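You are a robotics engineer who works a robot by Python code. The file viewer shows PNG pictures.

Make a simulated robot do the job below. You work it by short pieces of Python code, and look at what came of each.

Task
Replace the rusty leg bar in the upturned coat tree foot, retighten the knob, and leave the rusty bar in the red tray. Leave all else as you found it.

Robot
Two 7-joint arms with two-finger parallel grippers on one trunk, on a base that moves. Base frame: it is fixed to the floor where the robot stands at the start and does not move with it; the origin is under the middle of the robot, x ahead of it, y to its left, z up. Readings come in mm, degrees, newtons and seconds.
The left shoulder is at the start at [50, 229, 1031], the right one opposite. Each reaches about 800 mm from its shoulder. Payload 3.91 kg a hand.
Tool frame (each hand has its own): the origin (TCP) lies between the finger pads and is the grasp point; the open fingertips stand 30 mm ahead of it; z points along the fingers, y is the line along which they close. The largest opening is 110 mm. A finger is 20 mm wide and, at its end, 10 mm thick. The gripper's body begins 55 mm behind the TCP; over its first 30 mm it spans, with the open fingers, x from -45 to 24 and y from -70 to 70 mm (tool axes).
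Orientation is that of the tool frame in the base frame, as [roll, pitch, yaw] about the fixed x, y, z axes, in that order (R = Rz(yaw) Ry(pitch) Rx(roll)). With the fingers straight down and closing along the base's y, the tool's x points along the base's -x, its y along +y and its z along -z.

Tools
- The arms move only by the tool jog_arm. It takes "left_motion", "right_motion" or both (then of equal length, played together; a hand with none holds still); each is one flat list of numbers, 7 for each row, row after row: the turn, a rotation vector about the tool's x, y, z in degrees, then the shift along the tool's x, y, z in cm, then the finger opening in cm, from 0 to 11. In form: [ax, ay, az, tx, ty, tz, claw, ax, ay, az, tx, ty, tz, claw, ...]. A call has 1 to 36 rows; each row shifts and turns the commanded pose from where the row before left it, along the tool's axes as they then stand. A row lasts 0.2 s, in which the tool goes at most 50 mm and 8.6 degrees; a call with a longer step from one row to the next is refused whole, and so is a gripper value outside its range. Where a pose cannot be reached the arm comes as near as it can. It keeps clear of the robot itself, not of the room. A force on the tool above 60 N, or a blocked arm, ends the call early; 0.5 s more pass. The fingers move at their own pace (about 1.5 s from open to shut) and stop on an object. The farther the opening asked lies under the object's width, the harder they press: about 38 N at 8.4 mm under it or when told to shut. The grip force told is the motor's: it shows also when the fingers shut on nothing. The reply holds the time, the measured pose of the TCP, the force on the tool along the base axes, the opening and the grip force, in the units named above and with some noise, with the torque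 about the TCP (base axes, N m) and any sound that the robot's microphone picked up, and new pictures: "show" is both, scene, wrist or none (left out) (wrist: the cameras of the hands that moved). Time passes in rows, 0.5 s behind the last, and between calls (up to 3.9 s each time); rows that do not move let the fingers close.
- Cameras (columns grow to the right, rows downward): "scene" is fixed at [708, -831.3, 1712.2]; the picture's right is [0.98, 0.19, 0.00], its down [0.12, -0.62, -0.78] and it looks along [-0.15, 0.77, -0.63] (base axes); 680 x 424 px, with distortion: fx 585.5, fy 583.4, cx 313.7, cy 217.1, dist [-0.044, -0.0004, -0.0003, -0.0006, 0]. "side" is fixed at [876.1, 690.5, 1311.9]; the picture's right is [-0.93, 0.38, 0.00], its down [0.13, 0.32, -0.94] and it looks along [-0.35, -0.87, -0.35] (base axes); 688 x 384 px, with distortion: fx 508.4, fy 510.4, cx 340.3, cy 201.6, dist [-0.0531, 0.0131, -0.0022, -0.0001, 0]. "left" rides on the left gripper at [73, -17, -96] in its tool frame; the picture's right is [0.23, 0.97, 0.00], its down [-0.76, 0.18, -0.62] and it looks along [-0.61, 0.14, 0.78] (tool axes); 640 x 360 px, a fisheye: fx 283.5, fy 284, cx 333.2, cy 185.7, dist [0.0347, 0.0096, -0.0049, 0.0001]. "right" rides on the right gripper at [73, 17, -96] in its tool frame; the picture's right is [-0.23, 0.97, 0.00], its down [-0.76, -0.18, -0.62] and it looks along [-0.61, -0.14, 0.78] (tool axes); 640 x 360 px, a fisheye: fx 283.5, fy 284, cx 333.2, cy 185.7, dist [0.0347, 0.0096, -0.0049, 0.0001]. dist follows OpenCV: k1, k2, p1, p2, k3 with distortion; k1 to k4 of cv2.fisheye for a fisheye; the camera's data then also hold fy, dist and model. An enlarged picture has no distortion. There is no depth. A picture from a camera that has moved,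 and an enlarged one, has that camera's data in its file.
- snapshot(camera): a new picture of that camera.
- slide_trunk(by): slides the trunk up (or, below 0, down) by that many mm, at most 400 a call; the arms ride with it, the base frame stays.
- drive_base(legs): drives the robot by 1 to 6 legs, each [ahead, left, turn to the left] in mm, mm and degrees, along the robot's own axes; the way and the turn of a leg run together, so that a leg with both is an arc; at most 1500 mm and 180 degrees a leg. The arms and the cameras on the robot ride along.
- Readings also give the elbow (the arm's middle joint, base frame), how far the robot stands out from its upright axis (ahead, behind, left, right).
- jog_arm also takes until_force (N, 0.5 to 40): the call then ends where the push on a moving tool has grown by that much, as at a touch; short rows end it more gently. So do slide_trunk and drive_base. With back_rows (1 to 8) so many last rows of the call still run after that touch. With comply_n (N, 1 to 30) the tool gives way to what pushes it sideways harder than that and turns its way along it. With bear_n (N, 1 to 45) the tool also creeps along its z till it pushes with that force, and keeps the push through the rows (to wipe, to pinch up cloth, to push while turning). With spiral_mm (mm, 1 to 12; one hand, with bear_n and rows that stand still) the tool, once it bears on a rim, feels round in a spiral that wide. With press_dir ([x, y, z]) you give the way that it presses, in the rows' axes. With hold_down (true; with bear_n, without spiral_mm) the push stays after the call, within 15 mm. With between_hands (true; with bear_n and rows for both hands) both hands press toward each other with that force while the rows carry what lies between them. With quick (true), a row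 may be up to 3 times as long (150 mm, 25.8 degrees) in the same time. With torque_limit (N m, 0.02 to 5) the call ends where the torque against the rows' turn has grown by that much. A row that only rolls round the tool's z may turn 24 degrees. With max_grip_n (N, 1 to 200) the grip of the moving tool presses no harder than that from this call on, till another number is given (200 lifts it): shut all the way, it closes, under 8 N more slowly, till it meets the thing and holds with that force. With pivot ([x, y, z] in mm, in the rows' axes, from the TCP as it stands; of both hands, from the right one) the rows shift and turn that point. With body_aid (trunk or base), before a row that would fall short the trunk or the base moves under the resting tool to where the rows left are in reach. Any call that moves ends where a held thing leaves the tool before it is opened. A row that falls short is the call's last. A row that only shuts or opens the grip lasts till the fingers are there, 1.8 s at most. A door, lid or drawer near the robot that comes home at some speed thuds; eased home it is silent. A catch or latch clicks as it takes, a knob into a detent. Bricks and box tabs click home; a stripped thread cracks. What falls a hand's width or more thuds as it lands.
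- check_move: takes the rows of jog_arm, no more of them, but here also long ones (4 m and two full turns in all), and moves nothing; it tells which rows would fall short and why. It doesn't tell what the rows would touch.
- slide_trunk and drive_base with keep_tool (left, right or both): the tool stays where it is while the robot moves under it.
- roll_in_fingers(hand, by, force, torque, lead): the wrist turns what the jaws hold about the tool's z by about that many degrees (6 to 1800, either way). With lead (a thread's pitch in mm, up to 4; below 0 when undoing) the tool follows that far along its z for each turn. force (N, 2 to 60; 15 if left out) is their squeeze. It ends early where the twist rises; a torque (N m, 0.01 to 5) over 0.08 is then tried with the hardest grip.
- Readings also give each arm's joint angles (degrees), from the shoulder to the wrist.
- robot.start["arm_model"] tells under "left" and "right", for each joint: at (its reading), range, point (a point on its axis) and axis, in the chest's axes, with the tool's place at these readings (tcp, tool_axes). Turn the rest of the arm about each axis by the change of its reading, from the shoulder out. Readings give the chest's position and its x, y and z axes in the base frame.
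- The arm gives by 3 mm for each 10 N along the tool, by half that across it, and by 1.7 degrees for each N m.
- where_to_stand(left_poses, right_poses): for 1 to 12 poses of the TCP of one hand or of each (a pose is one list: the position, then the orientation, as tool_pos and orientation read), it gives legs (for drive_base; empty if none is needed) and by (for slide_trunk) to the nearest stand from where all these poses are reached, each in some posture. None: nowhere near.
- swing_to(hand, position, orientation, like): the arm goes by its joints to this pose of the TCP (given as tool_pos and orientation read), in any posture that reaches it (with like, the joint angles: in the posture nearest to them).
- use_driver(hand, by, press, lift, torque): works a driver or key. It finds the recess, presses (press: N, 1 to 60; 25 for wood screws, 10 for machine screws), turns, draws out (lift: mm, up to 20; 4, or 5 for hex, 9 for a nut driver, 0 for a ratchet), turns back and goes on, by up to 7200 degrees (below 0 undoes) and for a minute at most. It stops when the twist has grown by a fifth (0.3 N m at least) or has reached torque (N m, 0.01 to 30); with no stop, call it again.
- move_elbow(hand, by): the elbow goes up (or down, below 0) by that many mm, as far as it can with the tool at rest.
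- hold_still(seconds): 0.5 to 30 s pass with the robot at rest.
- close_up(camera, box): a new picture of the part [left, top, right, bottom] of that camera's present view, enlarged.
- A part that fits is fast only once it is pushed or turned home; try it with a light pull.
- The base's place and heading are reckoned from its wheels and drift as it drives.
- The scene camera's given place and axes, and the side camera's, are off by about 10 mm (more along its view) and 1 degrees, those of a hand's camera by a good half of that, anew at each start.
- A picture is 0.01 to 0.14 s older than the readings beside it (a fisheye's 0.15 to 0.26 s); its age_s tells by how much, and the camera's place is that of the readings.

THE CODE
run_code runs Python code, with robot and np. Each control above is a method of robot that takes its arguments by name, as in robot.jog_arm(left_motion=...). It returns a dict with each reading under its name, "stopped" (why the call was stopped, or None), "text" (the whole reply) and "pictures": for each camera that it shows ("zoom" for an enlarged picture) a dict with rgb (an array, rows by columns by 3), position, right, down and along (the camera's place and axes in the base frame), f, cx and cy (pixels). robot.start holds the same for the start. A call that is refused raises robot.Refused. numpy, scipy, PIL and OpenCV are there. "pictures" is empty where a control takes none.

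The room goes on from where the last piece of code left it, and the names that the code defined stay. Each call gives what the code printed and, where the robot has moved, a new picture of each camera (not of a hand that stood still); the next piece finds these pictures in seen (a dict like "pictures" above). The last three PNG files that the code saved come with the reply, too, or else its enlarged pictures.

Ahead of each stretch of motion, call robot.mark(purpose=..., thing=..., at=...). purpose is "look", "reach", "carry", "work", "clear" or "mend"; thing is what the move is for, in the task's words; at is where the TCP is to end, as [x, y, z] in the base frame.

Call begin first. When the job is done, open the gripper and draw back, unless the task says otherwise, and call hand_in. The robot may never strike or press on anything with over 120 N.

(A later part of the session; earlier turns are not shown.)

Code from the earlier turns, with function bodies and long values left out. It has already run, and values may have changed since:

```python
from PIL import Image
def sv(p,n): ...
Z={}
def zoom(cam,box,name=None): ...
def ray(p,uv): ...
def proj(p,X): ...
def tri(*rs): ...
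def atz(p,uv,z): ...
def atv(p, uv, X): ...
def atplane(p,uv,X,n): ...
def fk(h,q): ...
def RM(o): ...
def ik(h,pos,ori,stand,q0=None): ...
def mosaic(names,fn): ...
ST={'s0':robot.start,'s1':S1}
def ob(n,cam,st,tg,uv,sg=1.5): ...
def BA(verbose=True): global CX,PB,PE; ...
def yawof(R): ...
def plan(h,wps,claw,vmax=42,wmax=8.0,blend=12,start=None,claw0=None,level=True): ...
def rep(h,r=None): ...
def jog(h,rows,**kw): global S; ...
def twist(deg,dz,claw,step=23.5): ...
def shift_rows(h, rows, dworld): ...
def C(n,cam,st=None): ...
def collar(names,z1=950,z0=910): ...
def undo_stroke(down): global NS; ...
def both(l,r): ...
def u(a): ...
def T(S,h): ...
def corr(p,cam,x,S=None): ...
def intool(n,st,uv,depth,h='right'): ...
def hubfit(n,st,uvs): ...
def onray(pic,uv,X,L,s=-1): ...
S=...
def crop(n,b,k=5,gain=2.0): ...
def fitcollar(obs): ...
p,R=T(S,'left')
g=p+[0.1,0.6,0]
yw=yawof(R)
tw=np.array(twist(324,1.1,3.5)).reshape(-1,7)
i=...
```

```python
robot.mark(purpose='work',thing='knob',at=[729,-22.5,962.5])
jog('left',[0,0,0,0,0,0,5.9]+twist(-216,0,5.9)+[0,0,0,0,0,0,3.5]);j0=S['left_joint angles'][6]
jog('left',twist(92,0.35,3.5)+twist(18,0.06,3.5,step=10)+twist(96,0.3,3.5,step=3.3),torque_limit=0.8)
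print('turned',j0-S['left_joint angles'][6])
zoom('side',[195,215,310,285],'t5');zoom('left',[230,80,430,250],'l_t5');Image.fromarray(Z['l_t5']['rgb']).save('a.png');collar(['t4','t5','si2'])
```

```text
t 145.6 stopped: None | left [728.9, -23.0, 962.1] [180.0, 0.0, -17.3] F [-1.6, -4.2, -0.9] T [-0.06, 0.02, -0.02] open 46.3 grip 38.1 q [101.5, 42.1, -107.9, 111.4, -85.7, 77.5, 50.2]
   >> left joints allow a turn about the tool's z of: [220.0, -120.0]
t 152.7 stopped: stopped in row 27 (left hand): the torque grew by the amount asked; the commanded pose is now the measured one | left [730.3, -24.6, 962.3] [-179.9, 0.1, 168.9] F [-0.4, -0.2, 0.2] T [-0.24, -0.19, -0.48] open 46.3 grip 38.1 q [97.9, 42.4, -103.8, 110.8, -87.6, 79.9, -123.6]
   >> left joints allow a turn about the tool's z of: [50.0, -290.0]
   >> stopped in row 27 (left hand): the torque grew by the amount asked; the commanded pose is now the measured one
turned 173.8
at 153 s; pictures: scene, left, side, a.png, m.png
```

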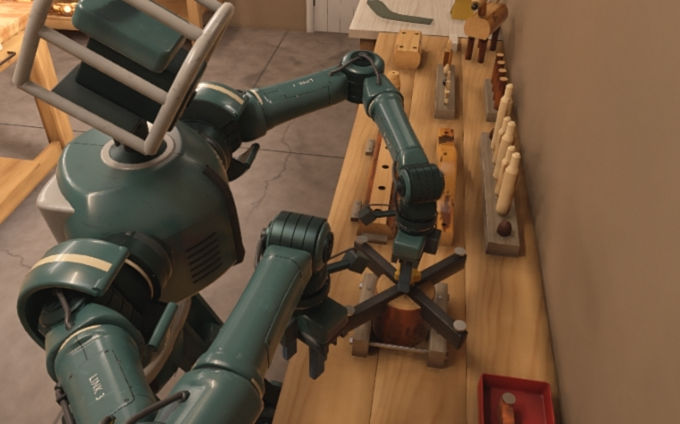

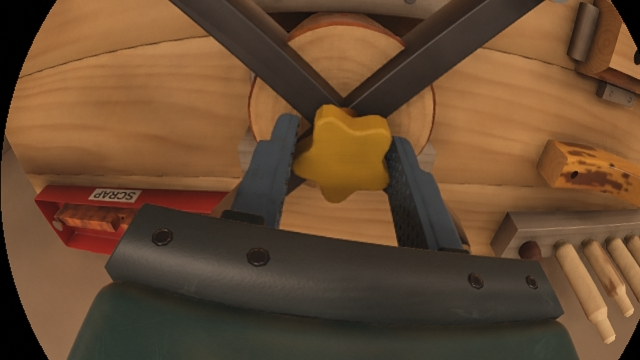

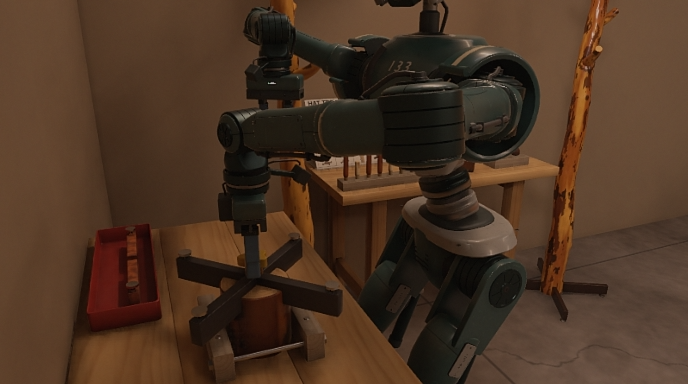

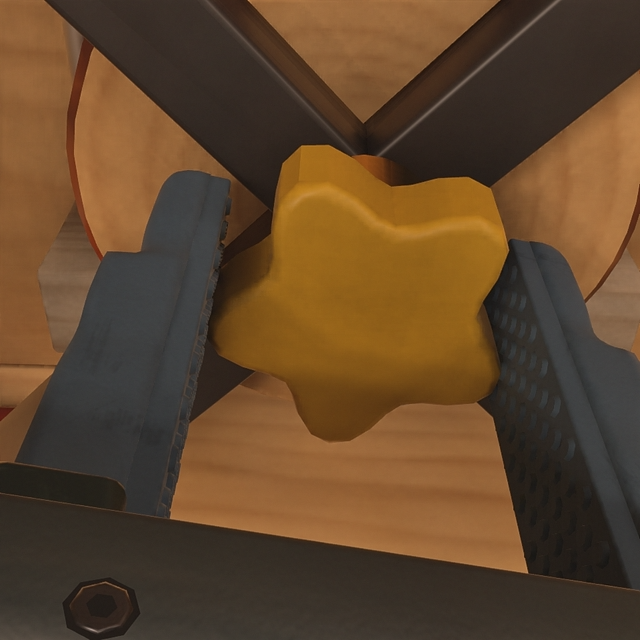

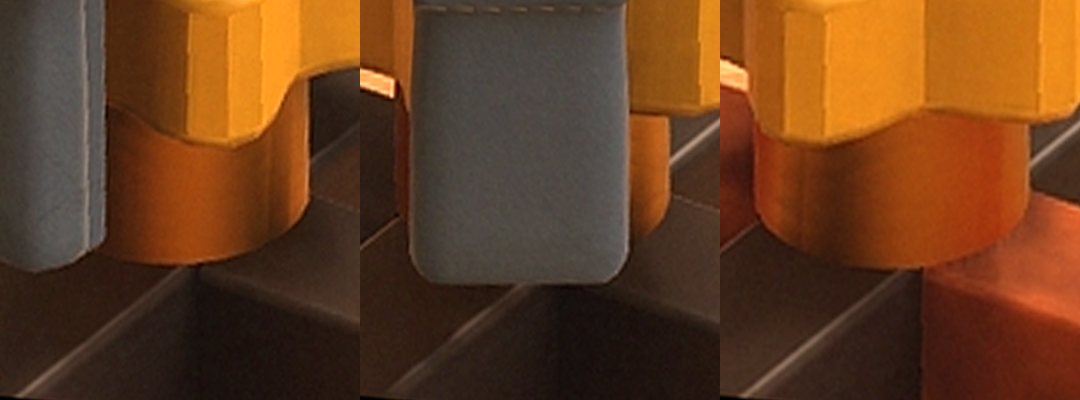

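```python
def lobes(n,uvs,st=None):
    q=C(n,'left',st);L=np.array([atz(q,uv,954) for uv in uvs]);cc=L.mean(0);a=np.degrees(np.arctan2(*(L-cc)[:,1::-1].T))%72;print(cc,a,a.mean())
lobes('l_t5',[(303,184),(500,231),(492,394),(335,441),(212,332)])
robot.mark(purpose='work',thing='knob',at=[729.5,-23.5,962.3])
jog('left',[0,0,1.5,0,0,0,3.5]*3+[0,0,0,0,0,0,3.5])
zoom('left',[230,80,430,250],'l_t6');
```

```text
[728.27 -23.6  954.  ] [59.97 61.25 58.18 61.81 59.14] 60.06921582106126
t 153.9 stopped: None | left [730.3, -24.6, 962.3] [-179.9, 0.1, 167.0] F [0.3, -3.8, -0.1] T [-0.26, -0.06, 0.94] open 46.3 grip 38.0 q [97.7, 42.5, -103.7, 110.8, -87.6, 80.0, -125.6]
   >> left joints allow a turn about the tool's z of: [40.0, -300.0]
at 154 s; pictures: scene, side, 206_zoom.png
```

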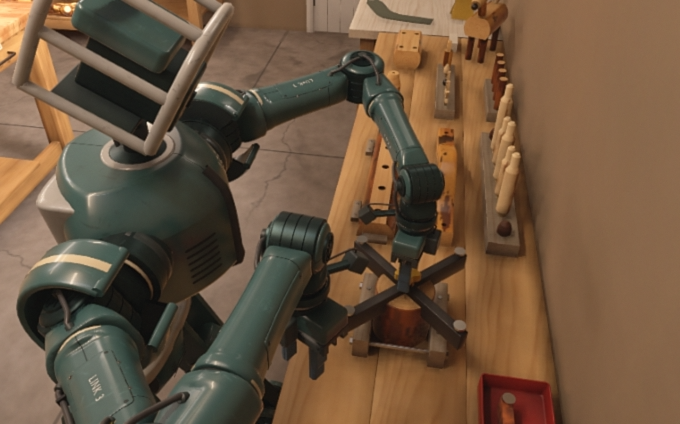

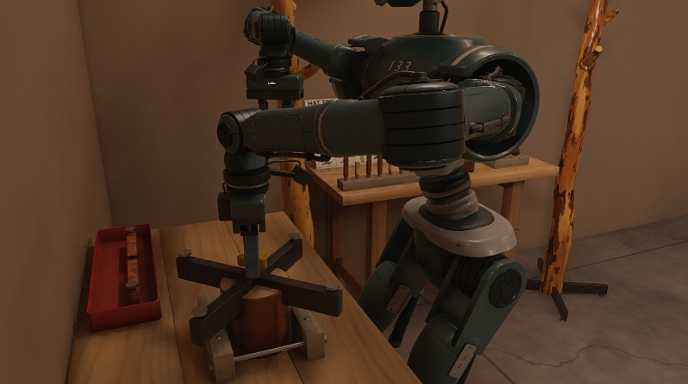

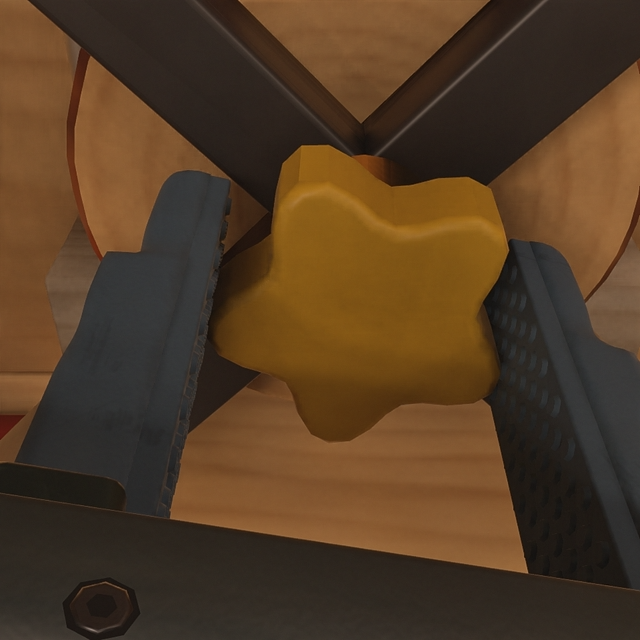

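```python
robot.mark(purpose='clear',thing='knob',at=[620,170,1130])
jog('left',[0,0,0,0,0,0,7.0])
p,R=T(S,'left');yw=yawof(R)
rows=plan('left',[(p[0],p[1],1030,yw),(620,170,1130,yw+20)],9.0,vmax=38,blend=9,claw0=7.0)
ck=robot.check_move(left_motion=rows);print(ck['text'])
if ck['text'].startswith('every row'): jog('left',rows)
zoom('side',[195,205,310,285],'t7');zoom('scene',[320,220,490,380],'sc_end');zoom('side',[70,200,360,384],'si_end')
collar(['t7','si2']);mosaic(['sc_foot','sc_end'],'a.png');mosaic(['si_end'],'b.png')
```

```text
t 154.7 stopped: None | left [731.0, -23.6, 961.8] [-180.0, 0.1, 165.3] F [-0.2, 0.5, 0.0] T [0.01, 0.02, 0.01] open 70.6 grip 0.1 q [97.7, 42.5, -103.7, 110.8, -87.7, 80.0, -127.4]
   >> left_mean force: [0.4, -0.91, -0.3]
   >> right_mean force: [-0.11, -0.29, -0.13]
   >> left joints allow a turn about the tool's z of: [40.0, -300.0]
every row is in reach
t 157.4 stopped: None | left [619.1, 172.1, 1133.0] [-179.5, 0.1, -174.9] F [-0.6, -0.4, -0.3] T [-0.03, -0.01, -0.03] open 90.5 grip 0.0 q [118.7, 82.9, -89.4, 123.3, -69.8, 111.6, -130.4]
   >> left joints allow a turn about the tool's z of: [40.0, -300.0]
at 157 s; pictures: scene, left, side, m.png, a.png, b.png
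```

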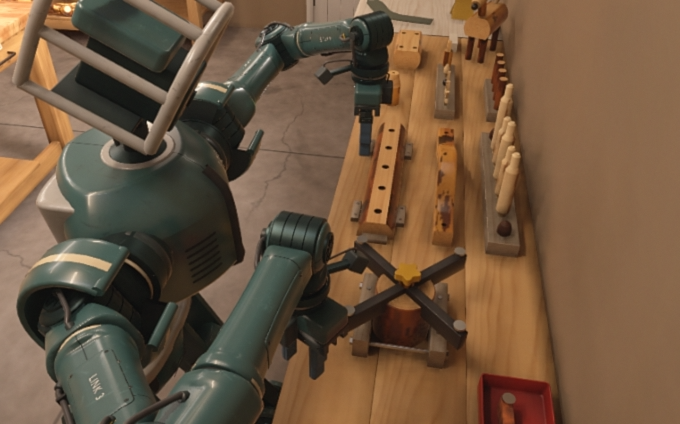

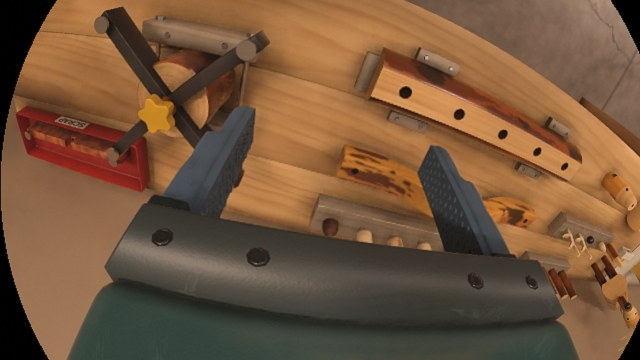

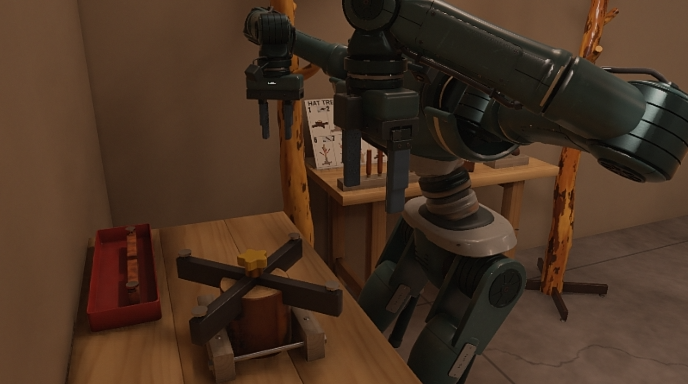

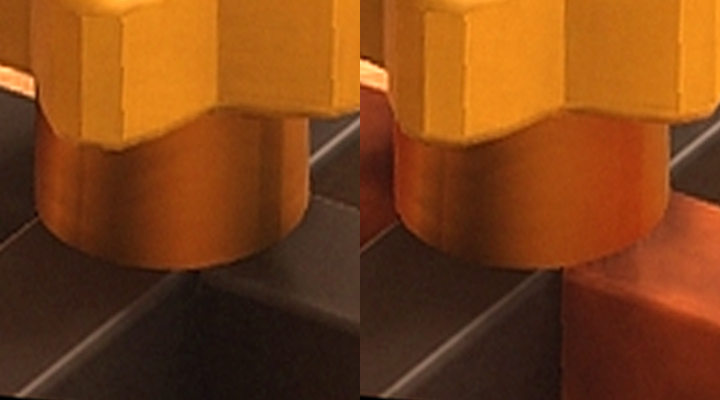

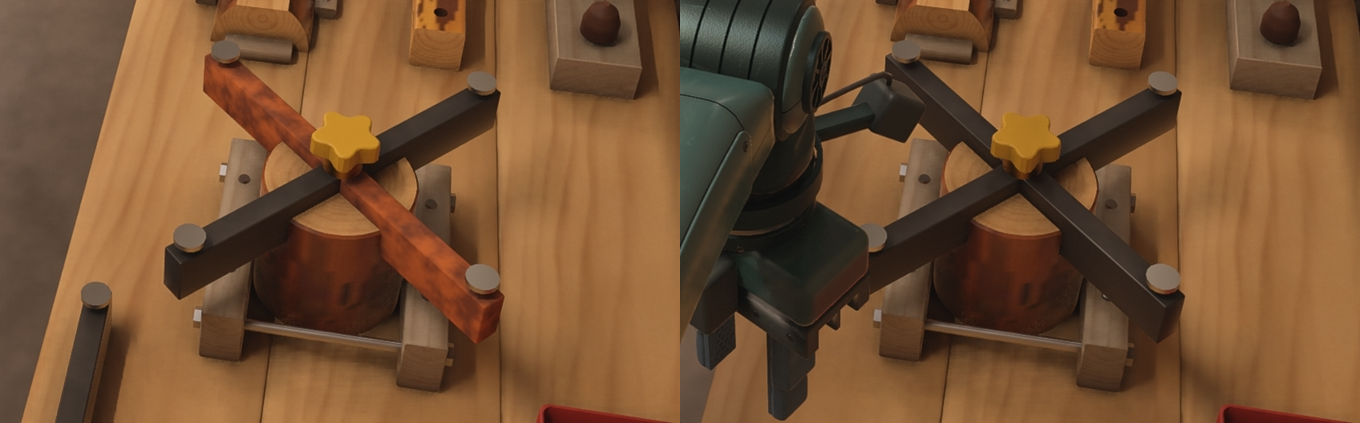

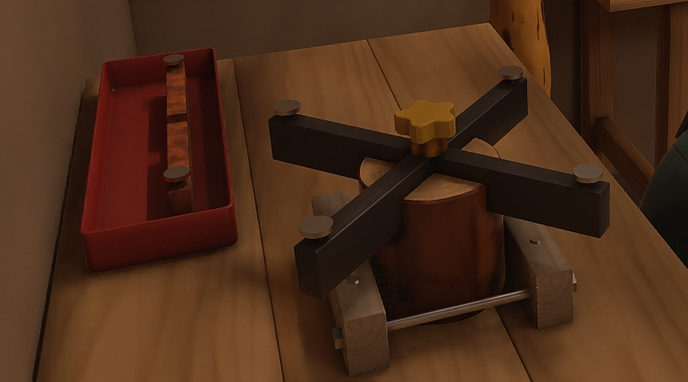

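Request:
hand_in()

```text
Handed in.
```

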